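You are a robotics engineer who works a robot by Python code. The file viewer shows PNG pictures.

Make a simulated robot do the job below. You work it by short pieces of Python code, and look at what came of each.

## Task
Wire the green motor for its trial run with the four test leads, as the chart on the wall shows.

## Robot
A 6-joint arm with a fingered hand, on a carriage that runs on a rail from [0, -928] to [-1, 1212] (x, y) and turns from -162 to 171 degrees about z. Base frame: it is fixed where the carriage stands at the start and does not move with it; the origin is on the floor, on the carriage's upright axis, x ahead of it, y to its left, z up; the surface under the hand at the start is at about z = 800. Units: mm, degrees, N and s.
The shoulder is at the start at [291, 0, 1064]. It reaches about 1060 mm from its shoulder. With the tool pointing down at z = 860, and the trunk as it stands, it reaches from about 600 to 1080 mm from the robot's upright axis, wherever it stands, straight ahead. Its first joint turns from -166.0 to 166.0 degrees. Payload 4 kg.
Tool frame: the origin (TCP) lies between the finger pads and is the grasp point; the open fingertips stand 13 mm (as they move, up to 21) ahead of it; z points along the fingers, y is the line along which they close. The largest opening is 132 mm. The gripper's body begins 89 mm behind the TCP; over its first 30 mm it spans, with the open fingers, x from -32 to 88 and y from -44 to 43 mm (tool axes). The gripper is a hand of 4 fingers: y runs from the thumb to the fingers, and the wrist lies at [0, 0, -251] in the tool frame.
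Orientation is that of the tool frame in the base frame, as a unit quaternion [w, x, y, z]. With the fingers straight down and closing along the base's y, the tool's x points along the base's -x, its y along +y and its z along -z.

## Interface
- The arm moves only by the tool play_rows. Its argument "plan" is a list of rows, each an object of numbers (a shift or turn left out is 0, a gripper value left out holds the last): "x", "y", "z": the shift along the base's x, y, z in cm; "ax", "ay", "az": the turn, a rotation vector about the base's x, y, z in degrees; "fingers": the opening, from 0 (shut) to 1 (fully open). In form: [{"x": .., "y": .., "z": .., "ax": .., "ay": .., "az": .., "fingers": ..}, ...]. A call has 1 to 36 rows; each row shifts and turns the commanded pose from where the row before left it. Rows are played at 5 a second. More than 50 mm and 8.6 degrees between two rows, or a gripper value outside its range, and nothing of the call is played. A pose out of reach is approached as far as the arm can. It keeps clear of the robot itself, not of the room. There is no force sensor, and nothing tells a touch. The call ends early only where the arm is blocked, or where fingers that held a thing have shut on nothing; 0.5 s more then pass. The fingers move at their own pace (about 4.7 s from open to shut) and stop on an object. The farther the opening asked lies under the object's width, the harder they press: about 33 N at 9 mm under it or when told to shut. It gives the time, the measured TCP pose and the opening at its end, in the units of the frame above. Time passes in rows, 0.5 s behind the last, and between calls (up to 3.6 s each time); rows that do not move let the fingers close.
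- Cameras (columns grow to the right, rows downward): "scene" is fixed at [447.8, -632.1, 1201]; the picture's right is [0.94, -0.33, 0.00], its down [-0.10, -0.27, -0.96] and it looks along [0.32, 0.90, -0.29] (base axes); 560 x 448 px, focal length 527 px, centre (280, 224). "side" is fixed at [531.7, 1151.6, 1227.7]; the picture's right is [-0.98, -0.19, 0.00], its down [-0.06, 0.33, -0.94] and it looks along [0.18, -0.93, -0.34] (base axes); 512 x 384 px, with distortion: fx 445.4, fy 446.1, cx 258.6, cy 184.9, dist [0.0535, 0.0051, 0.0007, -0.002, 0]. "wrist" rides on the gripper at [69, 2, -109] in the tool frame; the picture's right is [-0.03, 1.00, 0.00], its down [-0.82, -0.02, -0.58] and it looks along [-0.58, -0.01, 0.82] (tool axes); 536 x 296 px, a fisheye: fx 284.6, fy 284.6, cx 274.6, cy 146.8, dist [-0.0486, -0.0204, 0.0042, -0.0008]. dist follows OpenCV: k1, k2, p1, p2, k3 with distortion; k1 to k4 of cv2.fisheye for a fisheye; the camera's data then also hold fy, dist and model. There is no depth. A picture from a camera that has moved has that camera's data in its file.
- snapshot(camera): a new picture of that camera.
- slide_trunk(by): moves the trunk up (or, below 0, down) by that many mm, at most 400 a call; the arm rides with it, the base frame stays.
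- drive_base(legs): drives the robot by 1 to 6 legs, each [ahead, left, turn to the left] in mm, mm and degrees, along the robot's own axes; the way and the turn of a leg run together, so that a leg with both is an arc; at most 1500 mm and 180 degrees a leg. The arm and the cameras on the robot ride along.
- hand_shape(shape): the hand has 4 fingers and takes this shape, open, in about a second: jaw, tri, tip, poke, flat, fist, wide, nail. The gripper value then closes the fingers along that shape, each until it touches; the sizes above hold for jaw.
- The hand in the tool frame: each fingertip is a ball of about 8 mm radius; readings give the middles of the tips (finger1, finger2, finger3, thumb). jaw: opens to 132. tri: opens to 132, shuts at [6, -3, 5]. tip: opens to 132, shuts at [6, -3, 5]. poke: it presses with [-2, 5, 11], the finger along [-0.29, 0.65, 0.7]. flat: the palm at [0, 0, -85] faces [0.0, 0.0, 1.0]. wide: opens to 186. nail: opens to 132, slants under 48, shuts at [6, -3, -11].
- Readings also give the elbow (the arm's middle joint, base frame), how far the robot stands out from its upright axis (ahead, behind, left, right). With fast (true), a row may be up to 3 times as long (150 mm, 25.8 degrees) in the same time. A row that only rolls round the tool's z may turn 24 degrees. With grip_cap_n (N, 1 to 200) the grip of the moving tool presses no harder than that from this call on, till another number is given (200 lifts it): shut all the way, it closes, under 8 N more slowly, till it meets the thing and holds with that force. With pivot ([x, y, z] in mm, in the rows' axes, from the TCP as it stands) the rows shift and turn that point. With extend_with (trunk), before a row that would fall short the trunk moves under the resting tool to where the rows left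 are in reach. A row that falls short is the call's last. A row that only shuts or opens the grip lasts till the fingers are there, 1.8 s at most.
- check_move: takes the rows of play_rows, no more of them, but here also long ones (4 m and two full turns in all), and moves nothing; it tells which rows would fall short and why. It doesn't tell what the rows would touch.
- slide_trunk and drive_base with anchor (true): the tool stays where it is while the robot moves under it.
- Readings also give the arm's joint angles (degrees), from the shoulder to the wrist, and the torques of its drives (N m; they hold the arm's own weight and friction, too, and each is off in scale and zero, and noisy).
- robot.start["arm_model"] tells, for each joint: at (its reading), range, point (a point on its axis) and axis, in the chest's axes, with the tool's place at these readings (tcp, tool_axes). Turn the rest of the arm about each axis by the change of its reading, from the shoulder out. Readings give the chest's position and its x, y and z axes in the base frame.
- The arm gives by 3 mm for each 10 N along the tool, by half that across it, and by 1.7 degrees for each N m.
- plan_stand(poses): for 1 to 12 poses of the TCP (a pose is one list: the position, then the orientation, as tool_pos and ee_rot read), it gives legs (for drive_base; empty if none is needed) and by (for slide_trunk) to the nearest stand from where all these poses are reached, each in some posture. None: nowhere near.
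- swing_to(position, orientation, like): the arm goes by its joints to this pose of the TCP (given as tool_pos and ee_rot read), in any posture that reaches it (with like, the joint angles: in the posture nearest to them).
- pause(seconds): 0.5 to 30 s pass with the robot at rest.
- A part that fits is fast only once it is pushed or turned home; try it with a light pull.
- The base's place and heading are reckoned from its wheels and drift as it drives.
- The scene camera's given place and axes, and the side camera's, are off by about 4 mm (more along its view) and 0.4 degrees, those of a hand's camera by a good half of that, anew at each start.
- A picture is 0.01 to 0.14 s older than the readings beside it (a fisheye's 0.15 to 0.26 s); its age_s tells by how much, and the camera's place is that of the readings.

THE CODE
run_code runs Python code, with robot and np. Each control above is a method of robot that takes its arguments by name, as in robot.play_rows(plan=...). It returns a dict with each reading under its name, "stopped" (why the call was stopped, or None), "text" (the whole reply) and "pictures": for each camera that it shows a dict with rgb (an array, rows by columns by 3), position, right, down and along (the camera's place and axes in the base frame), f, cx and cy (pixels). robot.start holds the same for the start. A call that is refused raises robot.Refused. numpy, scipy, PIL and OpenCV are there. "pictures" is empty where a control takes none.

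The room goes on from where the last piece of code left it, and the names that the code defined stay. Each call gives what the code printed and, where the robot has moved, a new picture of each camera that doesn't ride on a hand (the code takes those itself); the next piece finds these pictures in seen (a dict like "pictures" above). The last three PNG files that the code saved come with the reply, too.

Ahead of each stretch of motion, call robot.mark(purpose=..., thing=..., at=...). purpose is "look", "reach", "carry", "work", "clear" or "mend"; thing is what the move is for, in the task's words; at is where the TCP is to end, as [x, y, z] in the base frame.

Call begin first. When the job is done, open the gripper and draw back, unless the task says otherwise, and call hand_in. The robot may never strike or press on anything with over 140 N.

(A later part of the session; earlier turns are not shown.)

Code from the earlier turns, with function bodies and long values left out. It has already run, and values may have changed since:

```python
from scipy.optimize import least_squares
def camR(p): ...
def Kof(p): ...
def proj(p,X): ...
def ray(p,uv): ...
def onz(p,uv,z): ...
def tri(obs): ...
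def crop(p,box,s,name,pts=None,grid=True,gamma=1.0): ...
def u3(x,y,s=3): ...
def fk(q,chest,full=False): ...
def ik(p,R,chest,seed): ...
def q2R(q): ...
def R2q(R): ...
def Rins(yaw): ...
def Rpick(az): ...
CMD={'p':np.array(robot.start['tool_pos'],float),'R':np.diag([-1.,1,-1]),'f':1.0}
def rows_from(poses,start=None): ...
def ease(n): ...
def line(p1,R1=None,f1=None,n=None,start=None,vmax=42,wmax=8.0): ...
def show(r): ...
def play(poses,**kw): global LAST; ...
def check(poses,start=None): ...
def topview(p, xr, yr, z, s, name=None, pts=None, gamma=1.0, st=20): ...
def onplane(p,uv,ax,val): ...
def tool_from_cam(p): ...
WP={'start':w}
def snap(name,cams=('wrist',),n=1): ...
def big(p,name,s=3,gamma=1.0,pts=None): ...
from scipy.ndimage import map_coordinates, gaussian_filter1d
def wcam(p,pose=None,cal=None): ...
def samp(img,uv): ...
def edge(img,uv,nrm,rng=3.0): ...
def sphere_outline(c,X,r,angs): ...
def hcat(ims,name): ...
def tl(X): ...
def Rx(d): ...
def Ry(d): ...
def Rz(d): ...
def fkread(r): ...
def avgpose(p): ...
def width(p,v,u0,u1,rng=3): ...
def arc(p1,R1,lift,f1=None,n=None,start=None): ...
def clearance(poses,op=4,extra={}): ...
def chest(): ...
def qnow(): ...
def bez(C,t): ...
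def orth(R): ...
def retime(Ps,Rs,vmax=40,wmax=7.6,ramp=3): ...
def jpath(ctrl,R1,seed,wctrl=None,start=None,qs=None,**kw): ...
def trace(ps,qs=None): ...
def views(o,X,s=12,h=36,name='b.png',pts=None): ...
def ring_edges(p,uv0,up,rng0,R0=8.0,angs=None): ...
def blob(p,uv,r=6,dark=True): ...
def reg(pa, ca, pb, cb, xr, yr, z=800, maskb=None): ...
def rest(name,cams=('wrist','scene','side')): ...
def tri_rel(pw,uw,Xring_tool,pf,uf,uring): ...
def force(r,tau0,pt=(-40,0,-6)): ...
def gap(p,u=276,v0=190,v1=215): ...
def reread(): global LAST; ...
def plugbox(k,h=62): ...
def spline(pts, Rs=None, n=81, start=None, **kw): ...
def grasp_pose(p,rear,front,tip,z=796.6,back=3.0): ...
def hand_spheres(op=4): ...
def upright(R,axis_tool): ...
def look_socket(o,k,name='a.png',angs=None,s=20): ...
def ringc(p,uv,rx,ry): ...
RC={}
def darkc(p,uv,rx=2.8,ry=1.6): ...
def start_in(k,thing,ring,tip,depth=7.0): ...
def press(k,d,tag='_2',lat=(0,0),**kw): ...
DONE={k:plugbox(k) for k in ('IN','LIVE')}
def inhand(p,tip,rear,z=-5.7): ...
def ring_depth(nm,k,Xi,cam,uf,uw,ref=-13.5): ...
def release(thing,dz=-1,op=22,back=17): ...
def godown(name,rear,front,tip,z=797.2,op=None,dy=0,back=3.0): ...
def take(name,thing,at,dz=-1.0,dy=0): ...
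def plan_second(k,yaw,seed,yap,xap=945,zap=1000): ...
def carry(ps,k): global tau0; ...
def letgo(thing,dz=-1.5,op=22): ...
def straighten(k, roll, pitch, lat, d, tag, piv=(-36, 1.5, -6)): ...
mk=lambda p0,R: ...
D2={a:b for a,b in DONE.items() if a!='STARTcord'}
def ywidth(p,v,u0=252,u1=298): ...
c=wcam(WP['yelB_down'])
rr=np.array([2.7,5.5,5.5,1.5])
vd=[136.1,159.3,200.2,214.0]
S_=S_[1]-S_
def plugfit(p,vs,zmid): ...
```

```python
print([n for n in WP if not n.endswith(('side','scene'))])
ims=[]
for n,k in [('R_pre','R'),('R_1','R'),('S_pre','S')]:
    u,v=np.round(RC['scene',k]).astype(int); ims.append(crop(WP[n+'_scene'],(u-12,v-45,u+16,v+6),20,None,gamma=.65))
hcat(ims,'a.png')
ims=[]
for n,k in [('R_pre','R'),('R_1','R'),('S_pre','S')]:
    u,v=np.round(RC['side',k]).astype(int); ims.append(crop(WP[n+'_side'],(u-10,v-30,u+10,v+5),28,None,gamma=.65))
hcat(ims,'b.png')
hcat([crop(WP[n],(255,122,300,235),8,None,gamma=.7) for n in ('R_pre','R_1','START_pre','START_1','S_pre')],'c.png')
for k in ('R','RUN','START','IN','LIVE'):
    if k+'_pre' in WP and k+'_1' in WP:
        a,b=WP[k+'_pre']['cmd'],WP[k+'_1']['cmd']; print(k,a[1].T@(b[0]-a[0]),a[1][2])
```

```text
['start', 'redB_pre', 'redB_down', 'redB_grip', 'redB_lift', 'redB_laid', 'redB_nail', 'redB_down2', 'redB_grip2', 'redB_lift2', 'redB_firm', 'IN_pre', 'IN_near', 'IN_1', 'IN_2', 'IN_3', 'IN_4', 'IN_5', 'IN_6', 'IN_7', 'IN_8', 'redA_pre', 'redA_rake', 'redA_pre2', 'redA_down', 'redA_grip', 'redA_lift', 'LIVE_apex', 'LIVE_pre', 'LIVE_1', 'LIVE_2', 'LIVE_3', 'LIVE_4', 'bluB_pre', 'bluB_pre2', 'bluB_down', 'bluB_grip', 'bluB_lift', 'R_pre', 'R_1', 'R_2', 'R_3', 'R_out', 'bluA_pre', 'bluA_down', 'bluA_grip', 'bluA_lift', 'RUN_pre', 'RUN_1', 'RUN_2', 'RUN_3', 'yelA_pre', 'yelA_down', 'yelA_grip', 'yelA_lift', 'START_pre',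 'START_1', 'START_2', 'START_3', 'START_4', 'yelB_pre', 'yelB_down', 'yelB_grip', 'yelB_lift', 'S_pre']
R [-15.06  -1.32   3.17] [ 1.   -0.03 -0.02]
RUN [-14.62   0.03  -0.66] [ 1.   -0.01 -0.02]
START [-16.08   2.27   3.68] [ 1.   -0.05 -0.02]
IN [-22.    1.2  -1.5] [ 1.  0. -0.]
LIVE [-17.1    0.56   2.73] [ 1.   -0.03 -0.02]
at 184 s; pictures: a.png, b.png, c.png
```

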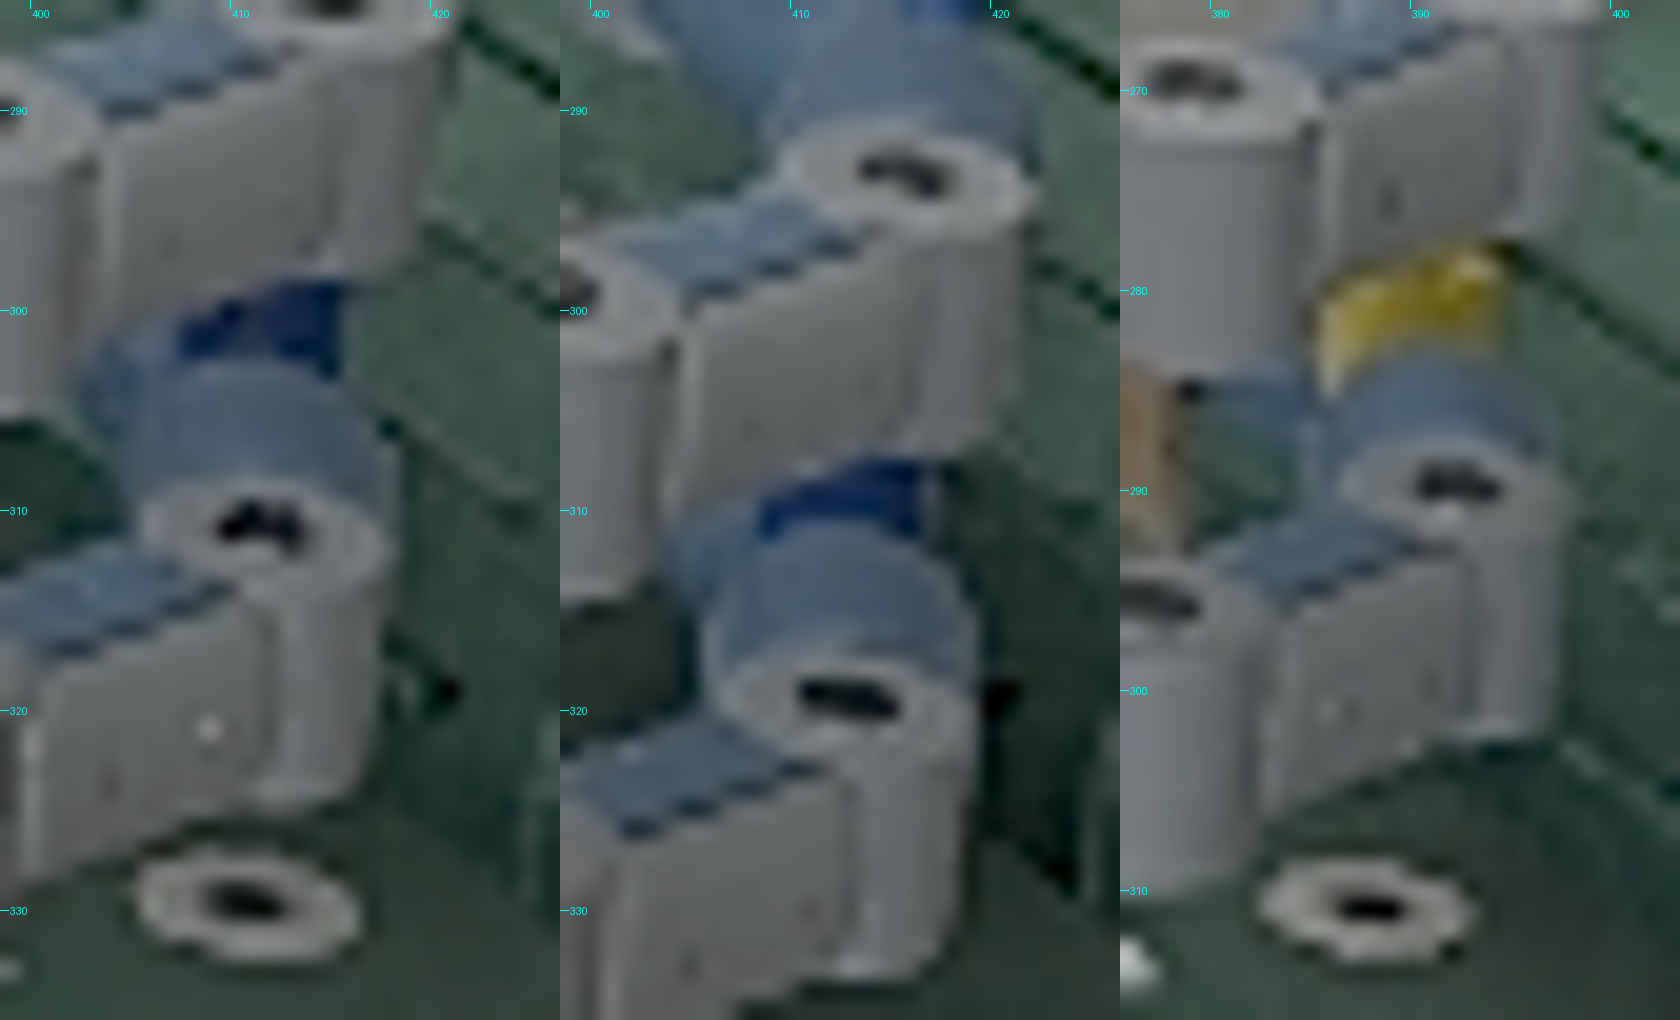

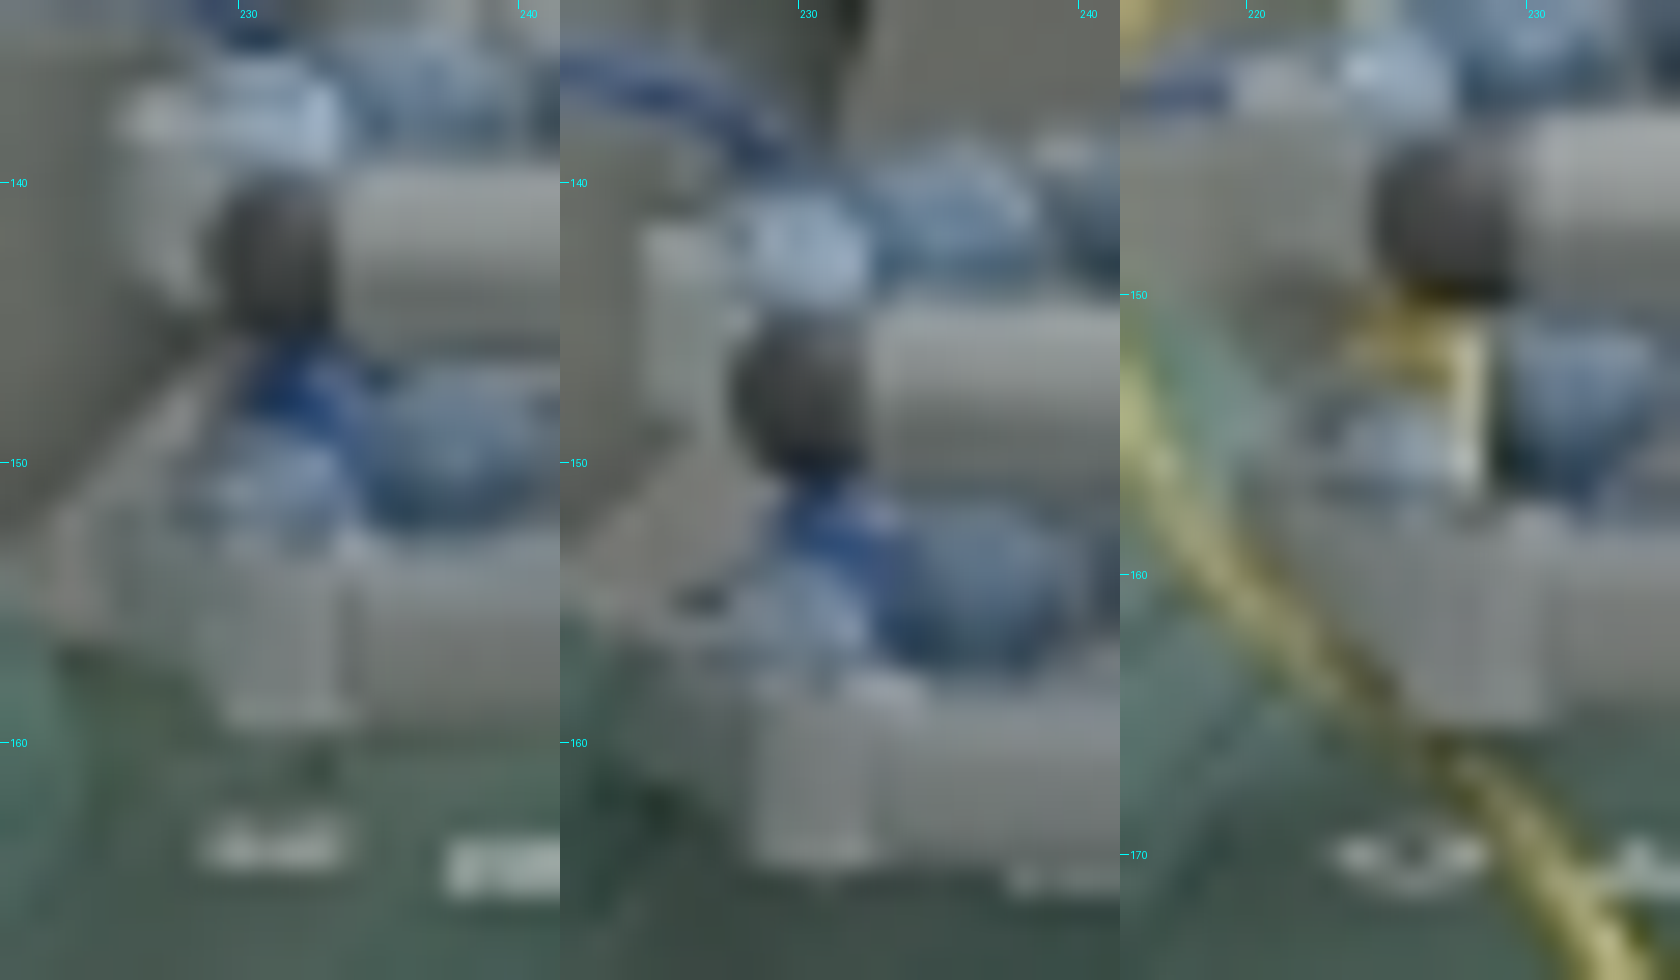

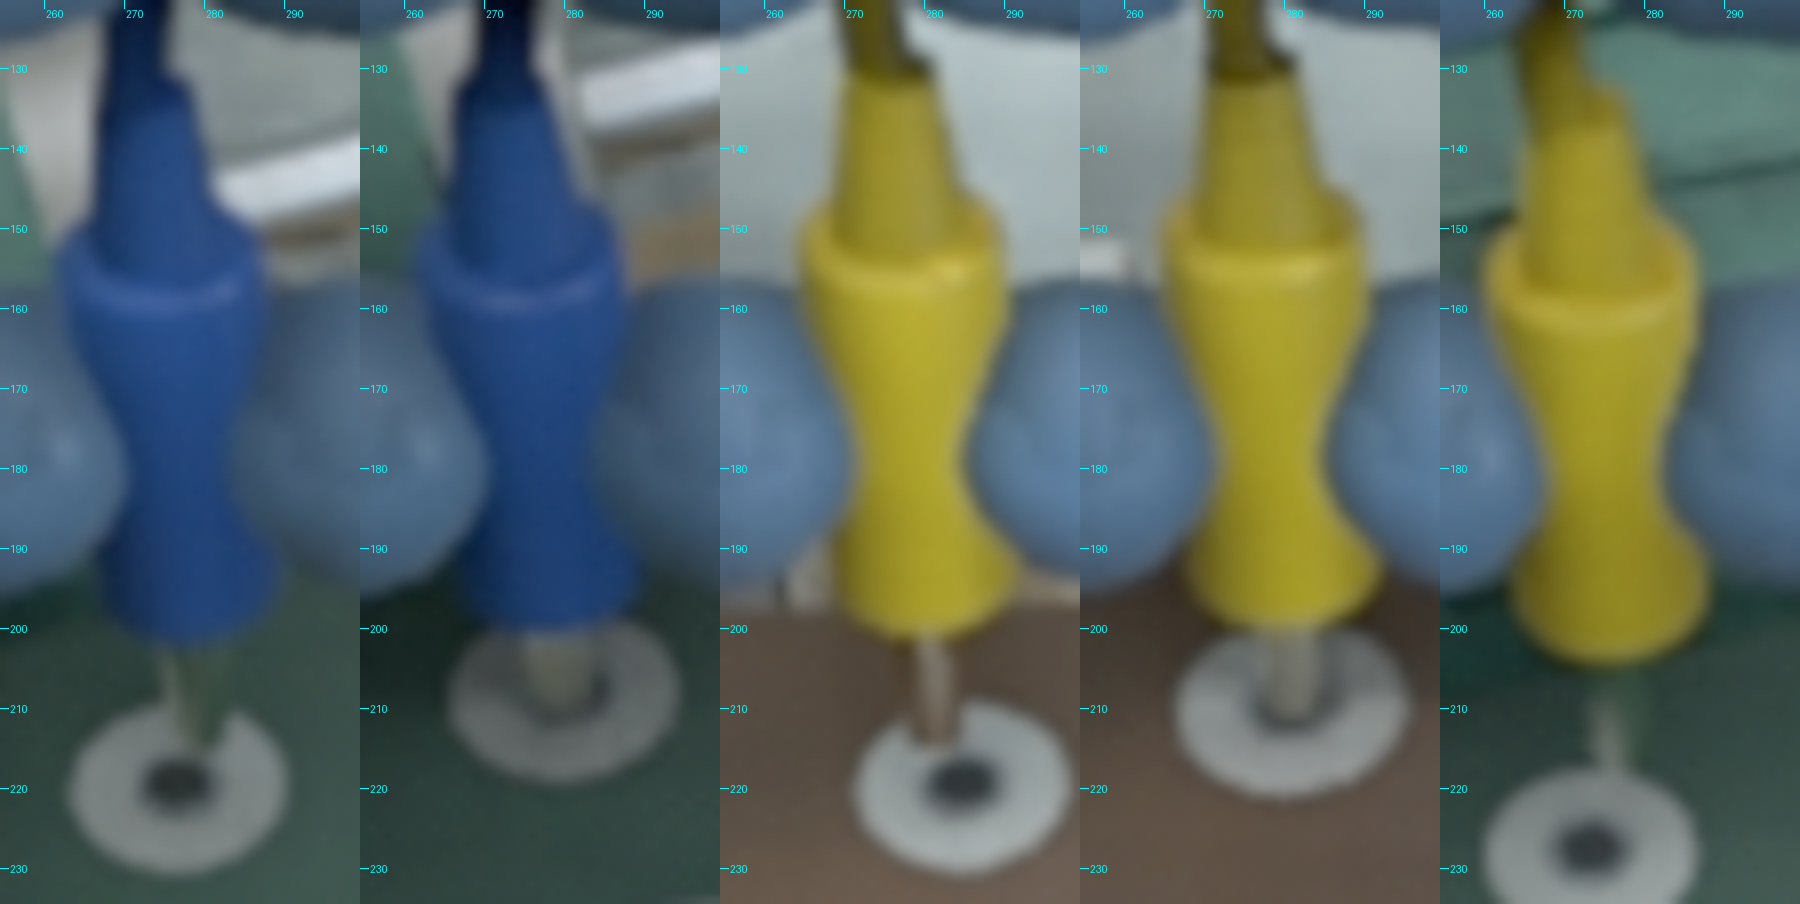

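```python
o=start_in('S','yellow lead plug into MOTOR S',(-62.4,-2.1,-6.4),(-52,-0.05,-8.1)); print(gap(o['wrist']))
```

```text
shift [ 1.98  1.7  -0.  ] height 10.412881665481496
t 185.9 stop None pos [856.8, -0.2, 888.8] err [0.73 1.82 0.36] rot err [0.08 0.06 0.02] open 1.8
  q [-10.6, 55.8, 0.0, 137.3, 25.1, -100.8, 96.1] tau [-0.51, -22.73, 0.16, 0.55, -0.18, -0.36, 0.13] chest [291.2, 0.1, 1065.1]
  tips [[17.6, 5.0, -10.3], [-18.7, 9.6, -12.1], [-18.6, -10.3, -12.9], [18.8, -8.2, -10.9]]
cam-derived tcp [855.45  -2.63 888.98] err [-0.62 -0.61  0.54] [0.12 0.17 0.06]
F [2.77 0.31 0.9 ]
ring by size [-48.15   0.81  -6.86] by height [-43.64   0.86 -10.85] [278.   212.43] 0.08
[(203.7, 16.6), (213.0, 10.5)]
at 186 s; pictures: scene, side, a.png
```

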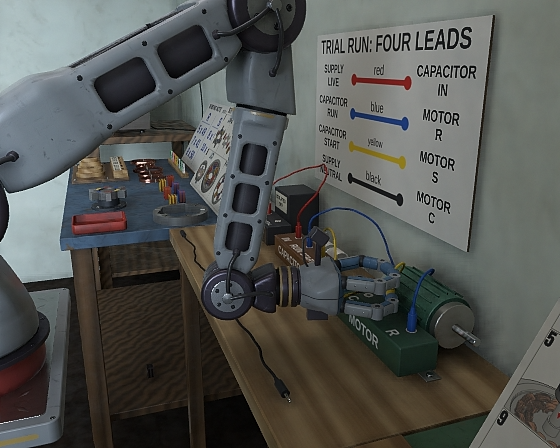

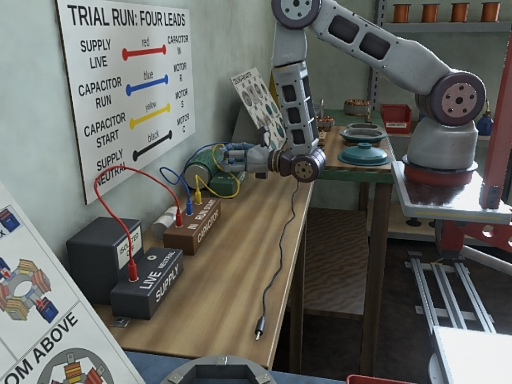

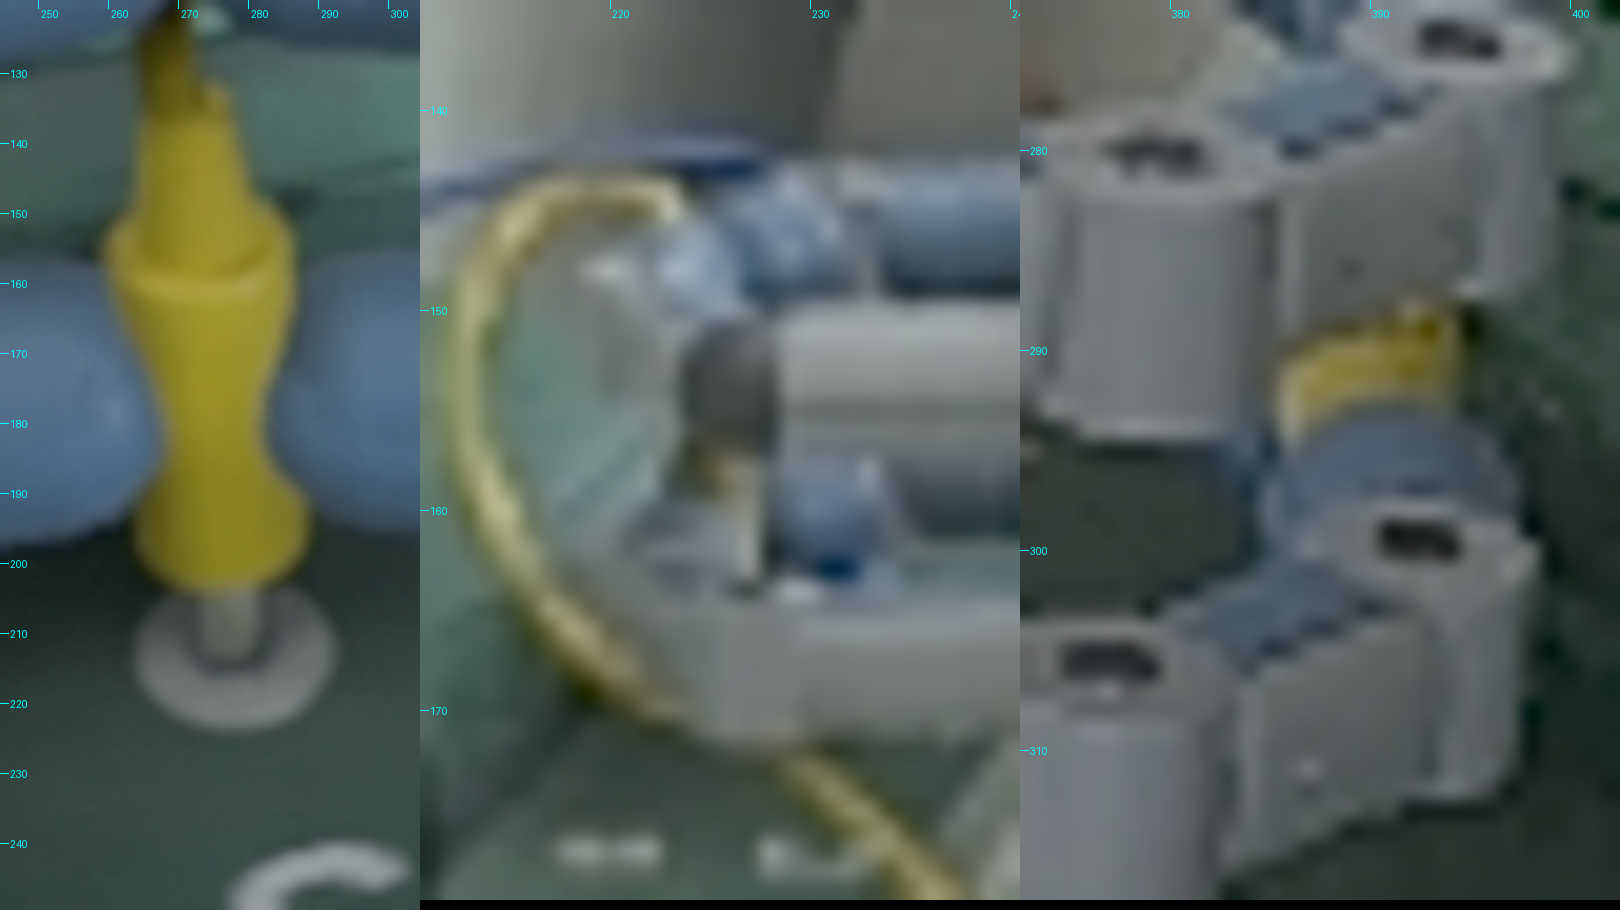

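```python
F=press('S',16,lat=(0.5,0),grip_cap_n=22)
```

```text
t 188.2 stop None pos [854.9, -1.7, 876.9] err [-1.05  0.8   4.47] rot err [ 0.15 -0.03 -0.05] open 1.3
  q [-10.5, 57.9, 0.0, 136.4, 25.1, -102.0, 96.7] tau [0.39, -15.4, -0.42, 2.06, -0.42, 2.46, 0.04] chest [290.8, 0.1, 1065.2]
  tips [[17.6, 5.0, -10.3], [-18.7, 9.6, -12.1], [-18.6, -10.3, -12.9], [18.8, -8.2, -10.9]]
cam-derived tcp [854.31  -2.32 876.47] err [-1.64  0.18  4.04] [ 0.1   0.01 -0.03]
F [14.86 -0.33  0.1 ] edges [(202.4, 17.3), (206.2, 29.3)]
at 189 s; pictures: scene, side, a.png
```

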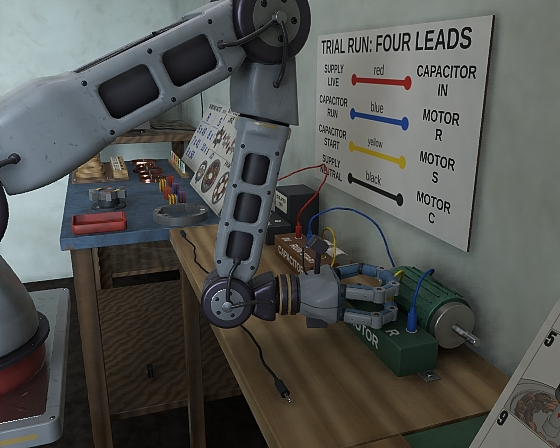

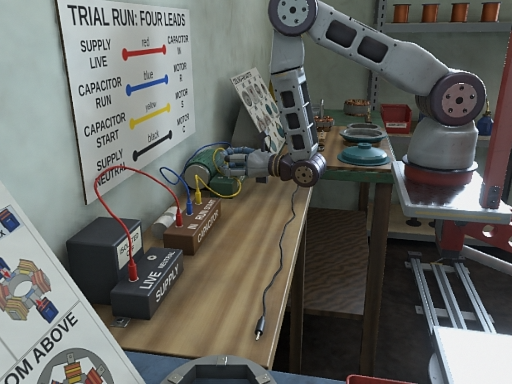

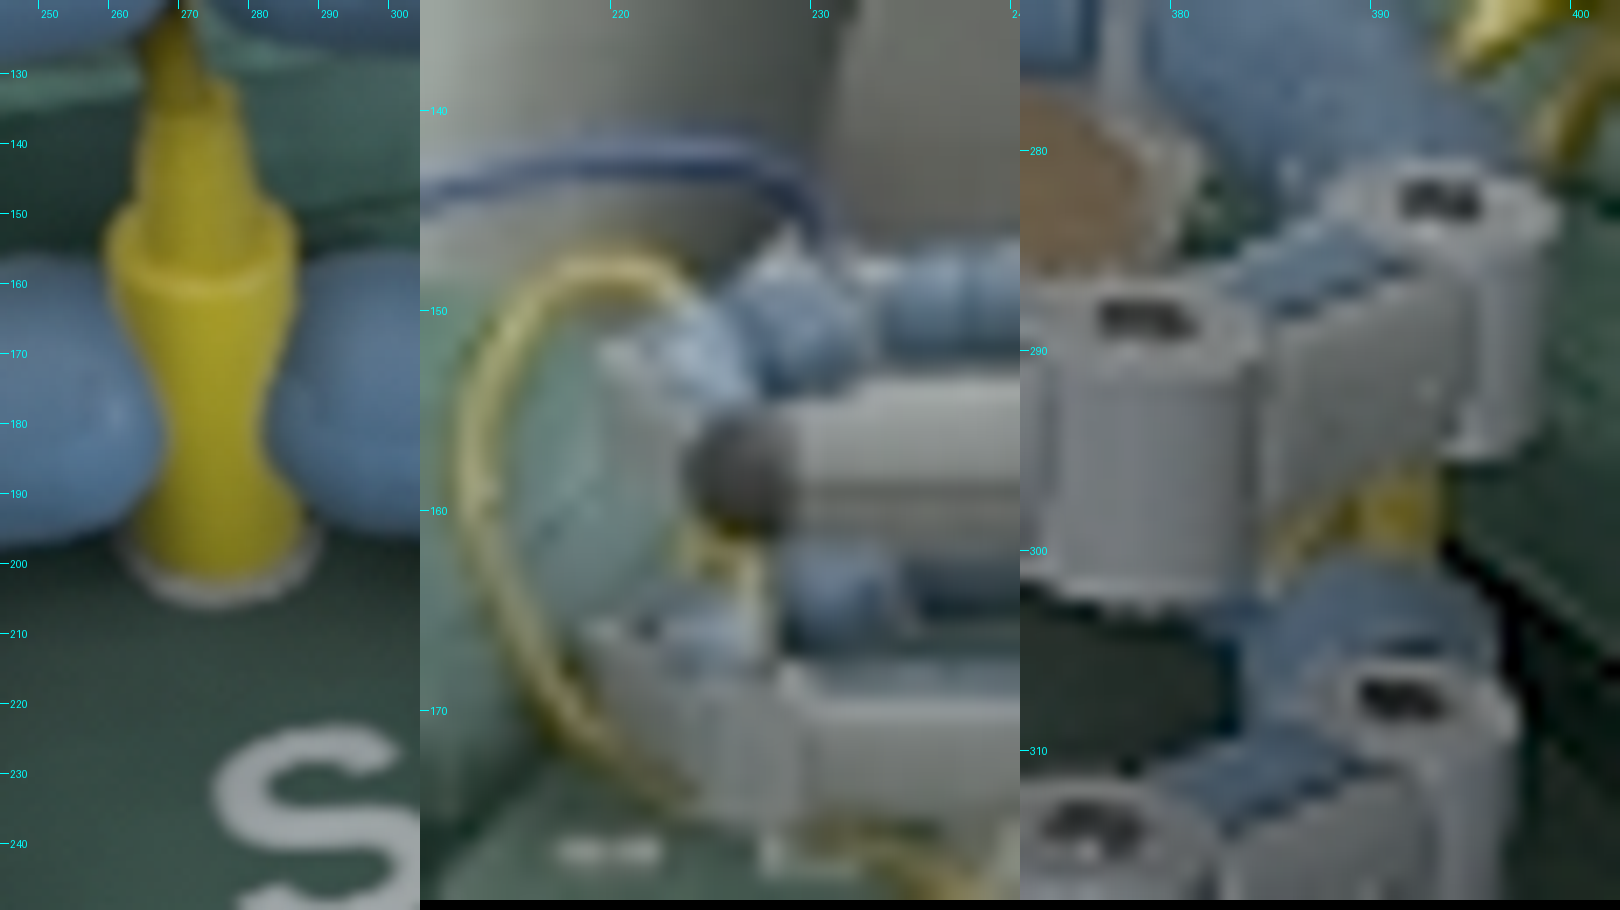

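```python
ns=('S_2','R_2','RUN_2','START_3','LIVE_3','IN_6')
for n in ns: print(n,gap(WP[n],277,188,215),WP[n]['cmd'][0],WP[n]['read'][0] if isinstance(WP[n]['read'],(tuple,list)) else '')
hcat([crop(WP[n],(255,175,300,215),7,None,gamma=.6) for n in ns],'a.png')
```

```text
S_2 [(202.3, 16.9), (206.1, 28.3)] [855.95  -2.5  872.43] 
R_2 [(199.4, 27.8), (202.9, 27.8)] [853.88 -65.1  872.78] 
RUN_2 [(198.1, 26.7), (201.7, 27.7)] [851.97 310.1  872.28] 
START_3 [(196.0, 22.4), (199.7, 42.1)] [852.78 249.2  868.22] 
LIVE_3 [(197.9, 32.1), (201.3, 30.9)] [852.85 574.26 866.15] 
IN_6 [(197.2, 29.4), (200.3, 24.6)] [851.01 374.4  876.4 ]
at 189 s; pictures: a.png
```

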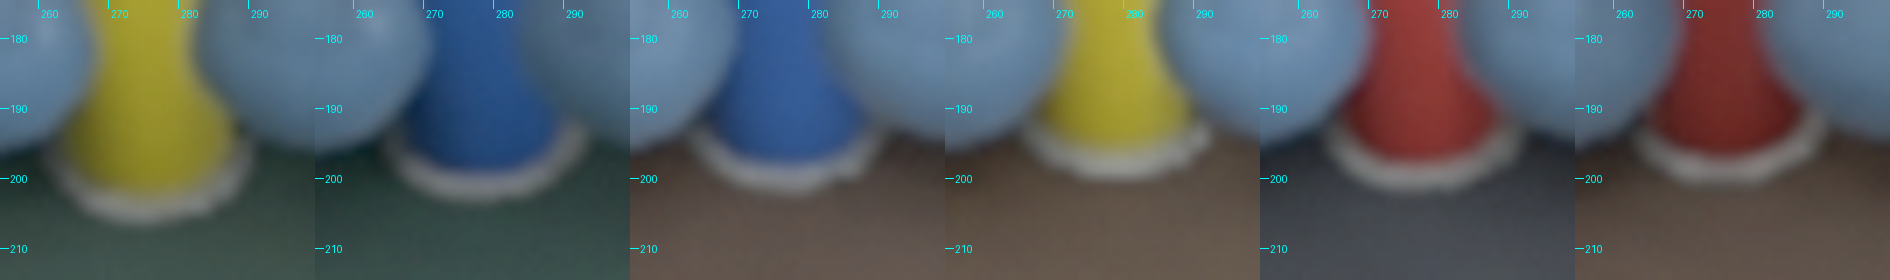

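```python
F=press('S',-6.5,'_3')
```

```text
t 189.5 stop None pos [855.2, 0.4, 877.3] err [-0.75  2.9  -1.63] rot err [0.26 0.2  0.02] open 1.3
  q [-10.6, 57.6, 0.0, 136.7, 25.2, -101.7, 96.6] tau [-0.83, -24.26, -0.47, 1.26, 0.11, -0.98, 0.15] chest [291.2, 0.1, 1065.0]
  tips [[17.6, 5.0, -10.3], [-18.7, 9.6, -12.1], [-18.6, -10.3, -12.9], [18.8, -8.2, -10.9]]
cam-derived tcp [854.99  -2.39 876.92] err [-0.96  0.11 -2.01] [ 0.13  0.25 -0.09]
F [0.09 0.02 1.72] edges [(202.7, 15.5), (206.3, 27.8)]
at 190 s; pictures: scene, side, a.png
```

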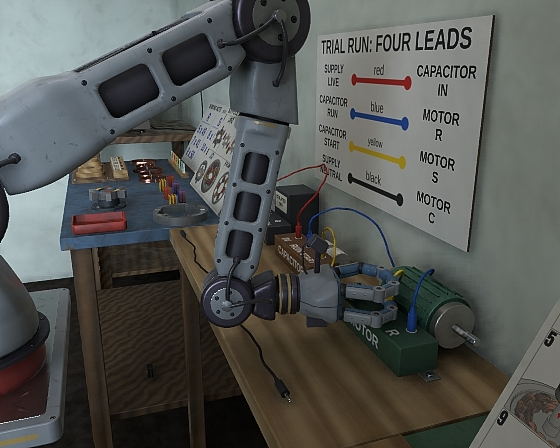

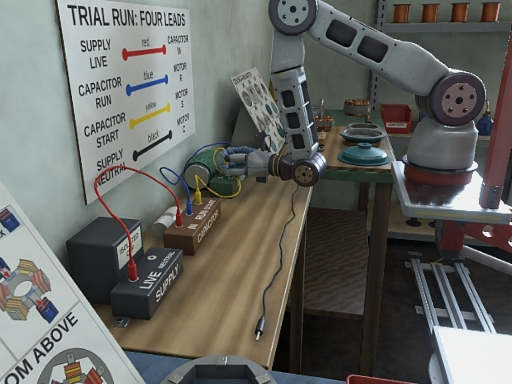

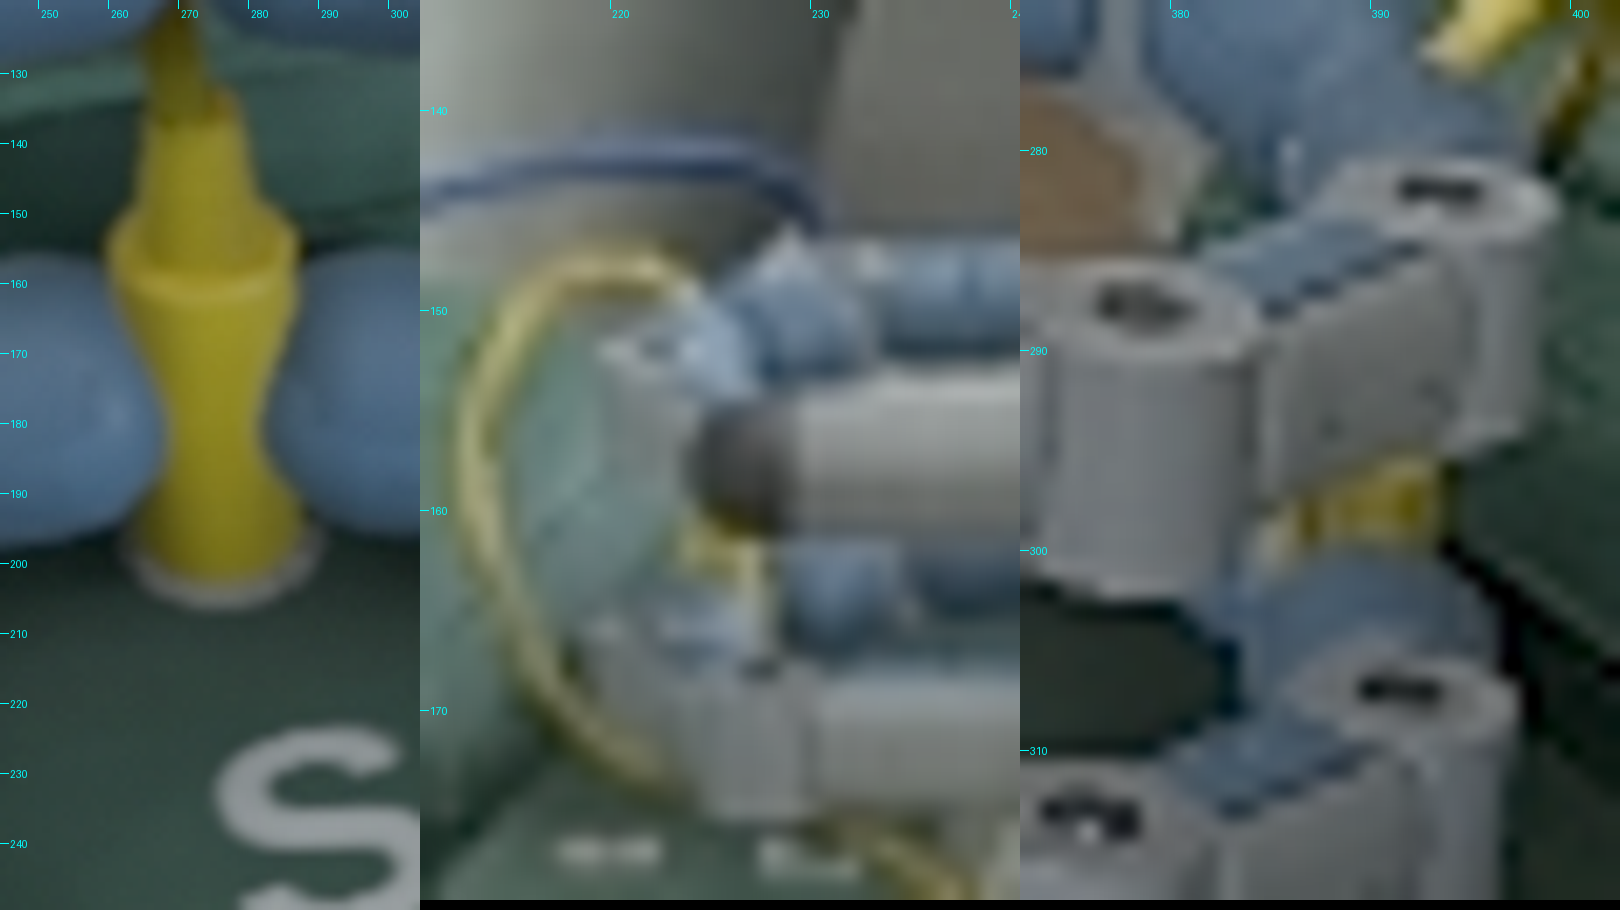

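```python
F=press('S',-1.7,'_4')
o={c:WP['S_4_'+c] for c in ('scene','side')}
# black B from the wrist picture taken when the yellow plug was lifted
p=WP['yelB_lift']; big(p,'b.png')
```

```text
t 190.4 stop None pos [855.4, 0.3, 877.8] err [-0.55  2.8  -2.83] rot err [ 0.18  0.21 -0.22] open 1.3
  q [-10.6, 57.5, 0.0, 136.7, 25.1, -101.6, 96.6] tau [0.29, -28.75, 0.07, -1.02, 0.36, -2.33, 0.11] chest [291.4, -0.5, 1064.5]
  tips [[17.6, 5.0, -10.3], [-18.7, 9.6, -12.1], [-18.6, -10.3, -12.9], [18.8, -8.2, -10.9]]
cam-derived tcp [854.23  -2.24 877.8 ] err [-1.72  0.26 -2.83] [ 0.22  0.24 -0.02]
F [-7.49 -0.27  0.21] edges [(202.7, 16.8), (206.4, 30.4)]
at 191 s; pictures: scene, side, a.png, b.png
```

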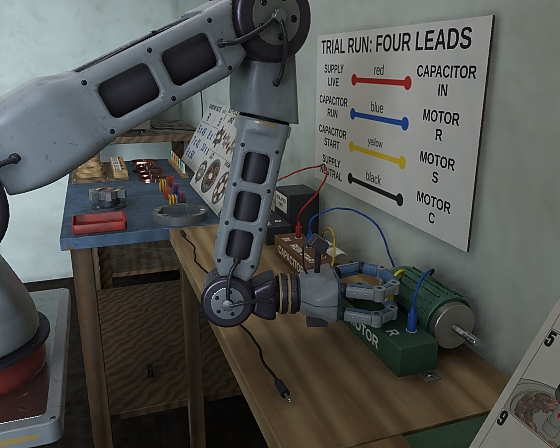

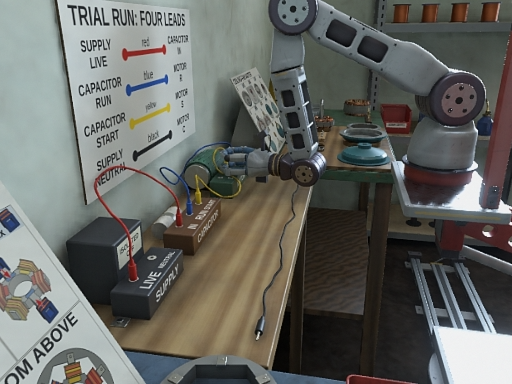

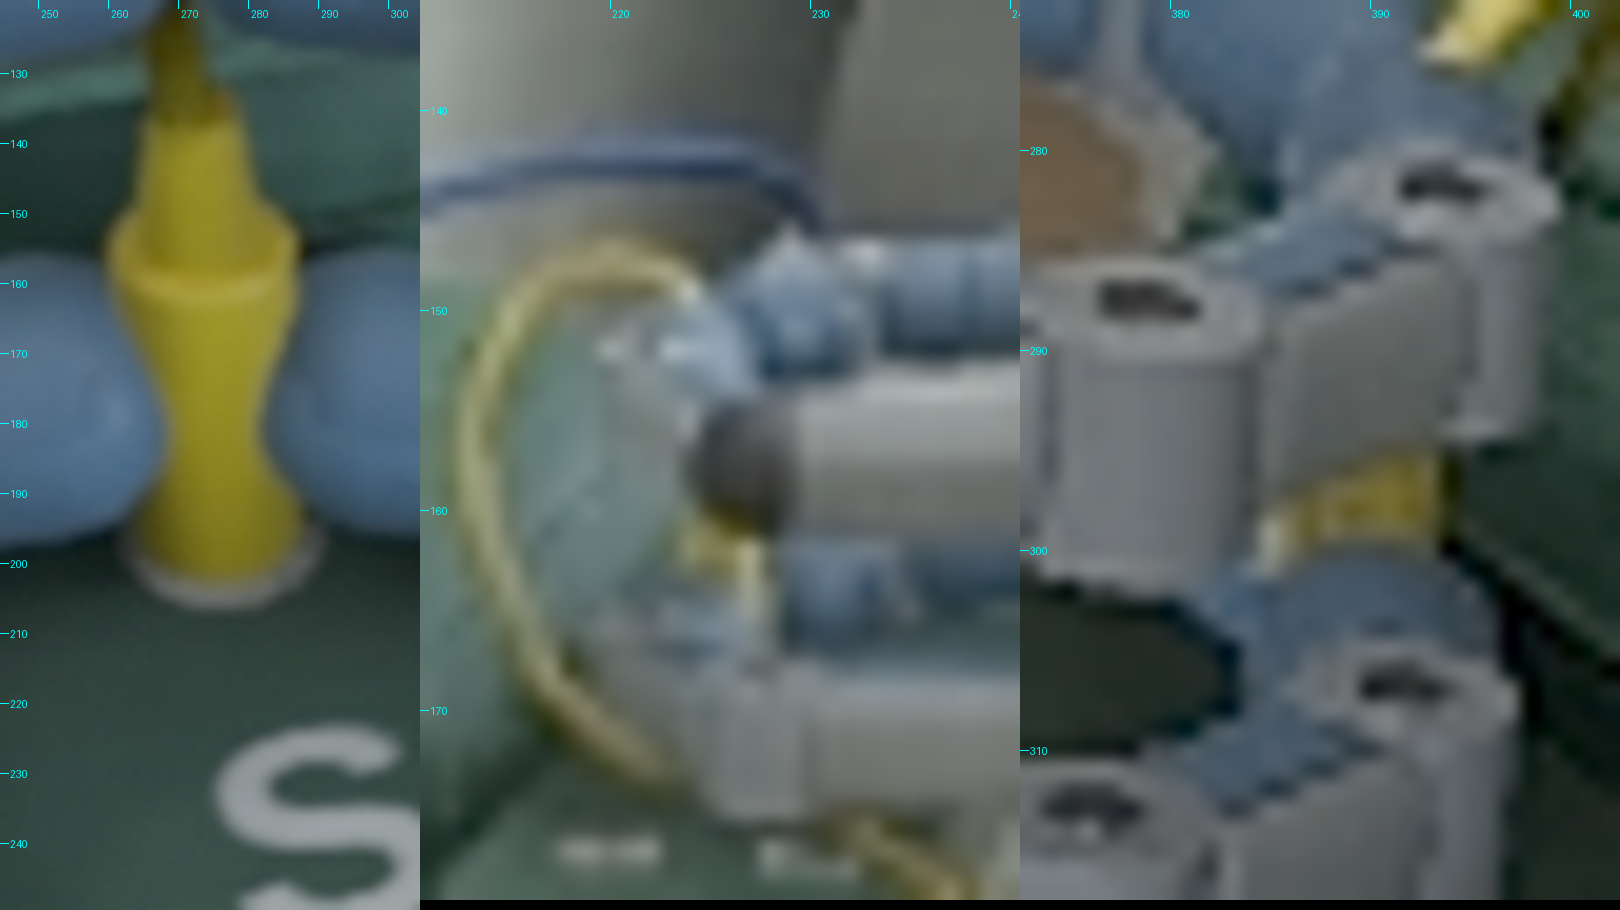

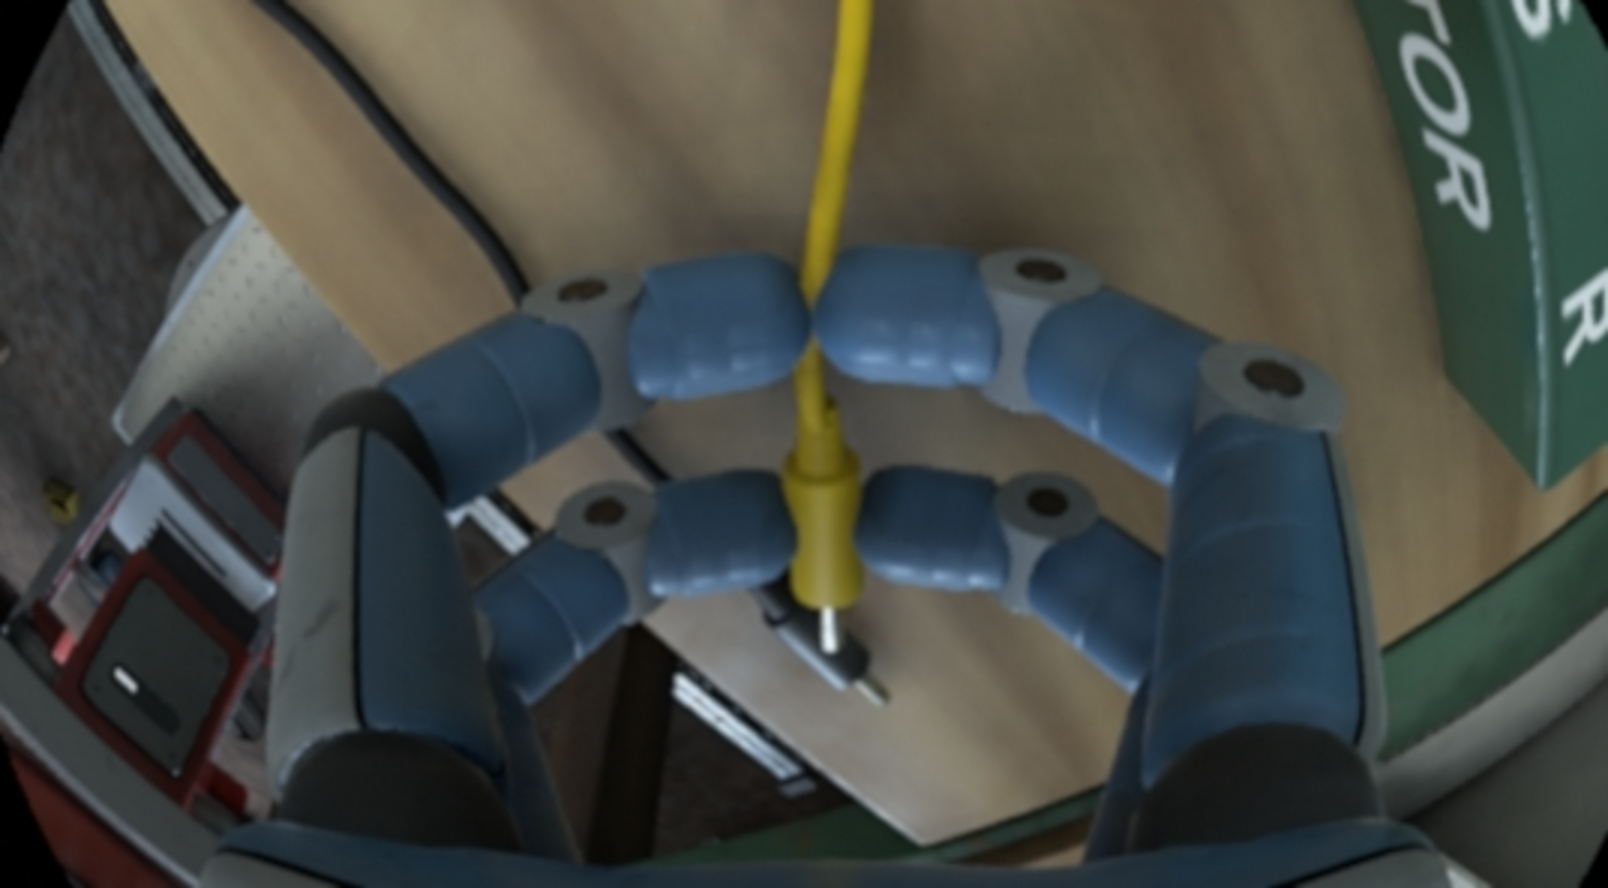

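```python
tg,Rg=grasp_pose(WP['yelB_lift'],(783,608),(850,668),(886,703),z=797.2)
DONE['S']=plugbox('S'); DONE['Rcord']=D2['Rcord']; DONE.pop('STARTcord',None)
DONE['STARTcord']=([838,170,850],[852,250,935])
hcat([topview(WP['S_4_scene'],(590,760),(-140,140),804,3,gamma=.7),topview(WP['S_4_side'],(590,760),(380,680),804,3,gamma=.7)],'a.png')
R=CMD['R']; p0=CMD['p']+[0,0,-2]-R[:,2]*17+[0,0,6]
tgt=np.array([tg[0],tg[1],842.])
qs,_=ik(p0,R,chest(),qnow())
ps=jpath([p0-R[:,2]*25+[0,0,45],[tgt[0]+110,tgt[1]+20,900],tgt+[10,0,25],tgt],Rg,[-8,25,138,0,20,-10],wctrl=[[0.05,.15,.1],[.4,.6,.55],[.9,.95,.95]],start=(p0,R),qs=qs)
print(len(ps),clearance(ps,22,DONE)); trace(ps)
```

```text
plug [644.83 -66.65 805.6 ] [645.99 -92.25 805.6 ] [ 645.95 -109.12  805.6 ] az -88.484580338935 tgt [644.85 -58.46 797.2 ]
q [ -11.67   57.02  139.22   26.45 -103.57   97.62] -> [  9.31  23.19 138.79  -0.    18.02 -10.83] 0.0
qmin [ -11.86   17.41  138.79   -0.   -103.57  -10.83] qmax [  9.33  57.02 151.07  26.45  18.02  97.62]
23 {'table': (39.3, 0), 'mot': (14.4, 0), 'motor': (22.7, 0), 'R': (23.6, 0), 'S': (7.2, 0), 'Rcord': (24.5, 0)}
[838.   2. 888.] [ -12.   56.  140.   26. -102.   97.] 0.0 z [ 0.97 -0.24 -0.04] x [ 0.03 -0.01  1.  ]
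[833.   2. 894.] [-12.  53. 142.  26. -98.  94.] 0.0 z [ 0.97 -0.24 -0.08] x [0.09 0.02 1.  ]
[825.   1. 900.] [-12.  48. 144.  25. -92.  90.] 0.0 z [ 0.96 -0.24 -0.16] x [0.18 0.06 0.98]
[816.  -2. 904.] [-11.  44. 147.  24. -85.  84.] 0.0 z [ 0.94 -0.23 -0.25] x [0.28 0.12 0.95]
[806.  -6. 906.] [-10.  39. 148.  23. -78.  78.] 0.0 z [ 0.92 -0.22 -0.33] x [0.37 0.18 0.91]
[797.  -9. 906.] [ -9.  36. 150.  22. -71.  72.] 0.0 z [ 0.89 -0.21 -0.41] x [0.45 0.25 0.86]
[787. -13. 905.] [ -8.  32. 150.  20. -64.  66.] 0.0 z [ 0.86 -0.2  -0.48] x [0.52 0.31 0.8 ]
[777. -18. 904.] [ -6.  29. 151.  19. -57.  60.] 0.0 z [ 0.82 -0.19 -0.54] x [0.57 0.39 0.73]
[767. -22. 902.] [ -5.  26. 151.  18. -50.  54.] 0.0 z [ 0.78 -0.17 -0.61] x [0.61 0.46 0.65]
[757. -26. 899.] [ -3.  24. 151.  16. -43.  48.] 0.0 z [ 0.73 -0.16 -0.66] x [0.63 0.53 0.57]
[746. -30. 896.] [ -1.  22. 151.  15. -37.  42.] 0.0 z [ 0.68 -0.14 -0.72] x [0.63 0.6  0.49]
[736. -33. 892.] [  0.  20. 150.  14. -31.  36.] 0.0 z [ 0.63 -0.12 -0.76] x [0.62 0.67 0.41]
[726. -37. 889.] [  2.  19. 150.  12. -25.  30.] 0.0 z [ 0.58 -0.11 -0.81] x [0.6  0.73 0.33]
[716. -40. 885.] [  3.  18. 149.  11. -19.  25.] 0.0 z [ 0.52 -0.09 -0.85] x [0.56 0.79 0.26]
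[706. -44. 881.] [  5.  18. 148.   9. -13.  19.] 0.0 z [ 0.46 -0.07 -0.88] x [0.51 0.84 0.19]
[696. -47. 876.] [  6.  17. 147.   8.  -8.  14.] 0.0 z [ 0.4  -0.06 -0.92] x [0.44 0.89 0.13]
[686. -50. 871.] [  7.  18. 146.   6.  -3.   9.] 0.0 z [ 0.33 -0.05 -0.94] x [0.37 0.93 0.09]
[676. -52. 867.] [  8.  18. 144.   5.   2.   4.] 0.0 z [ 0.26 -0.03 -0.96] x [0.29 0.96 0.05]
[667. -55. 861.] [  8.  19. 143.   4.   7.  -0.] 0.0 z [ 0.19 -0.02 -0.98] x [0.2  0.98 0.02]
[657. -57. 855.] [  9.  20. 141.   2.  12.  -5.] 0.0 z [ 0.12 -0.01 -0.99] x [0.11 0.99 0.  ]
[650. -58. 849.] [  9.  22. 140.   1.  15.  -8.] 0.0 z [ 0.05 -0.   -1.  ] x [ 0.03  1.   -0.  ]
[646. -58. 844.] [  9.  23. 139.   0.  17. -10.] 0.0 z [ 0.01 -0.   -1.  ] x [-0.01  1.   -0.  ]
[645. -58. 842.] [  9.  23. 139.  -0.  18. -11.] 0.0 z [-0.  0. -1.] x [-0.03  1.    0.  ]
at 191 s; pictures: a.png
```

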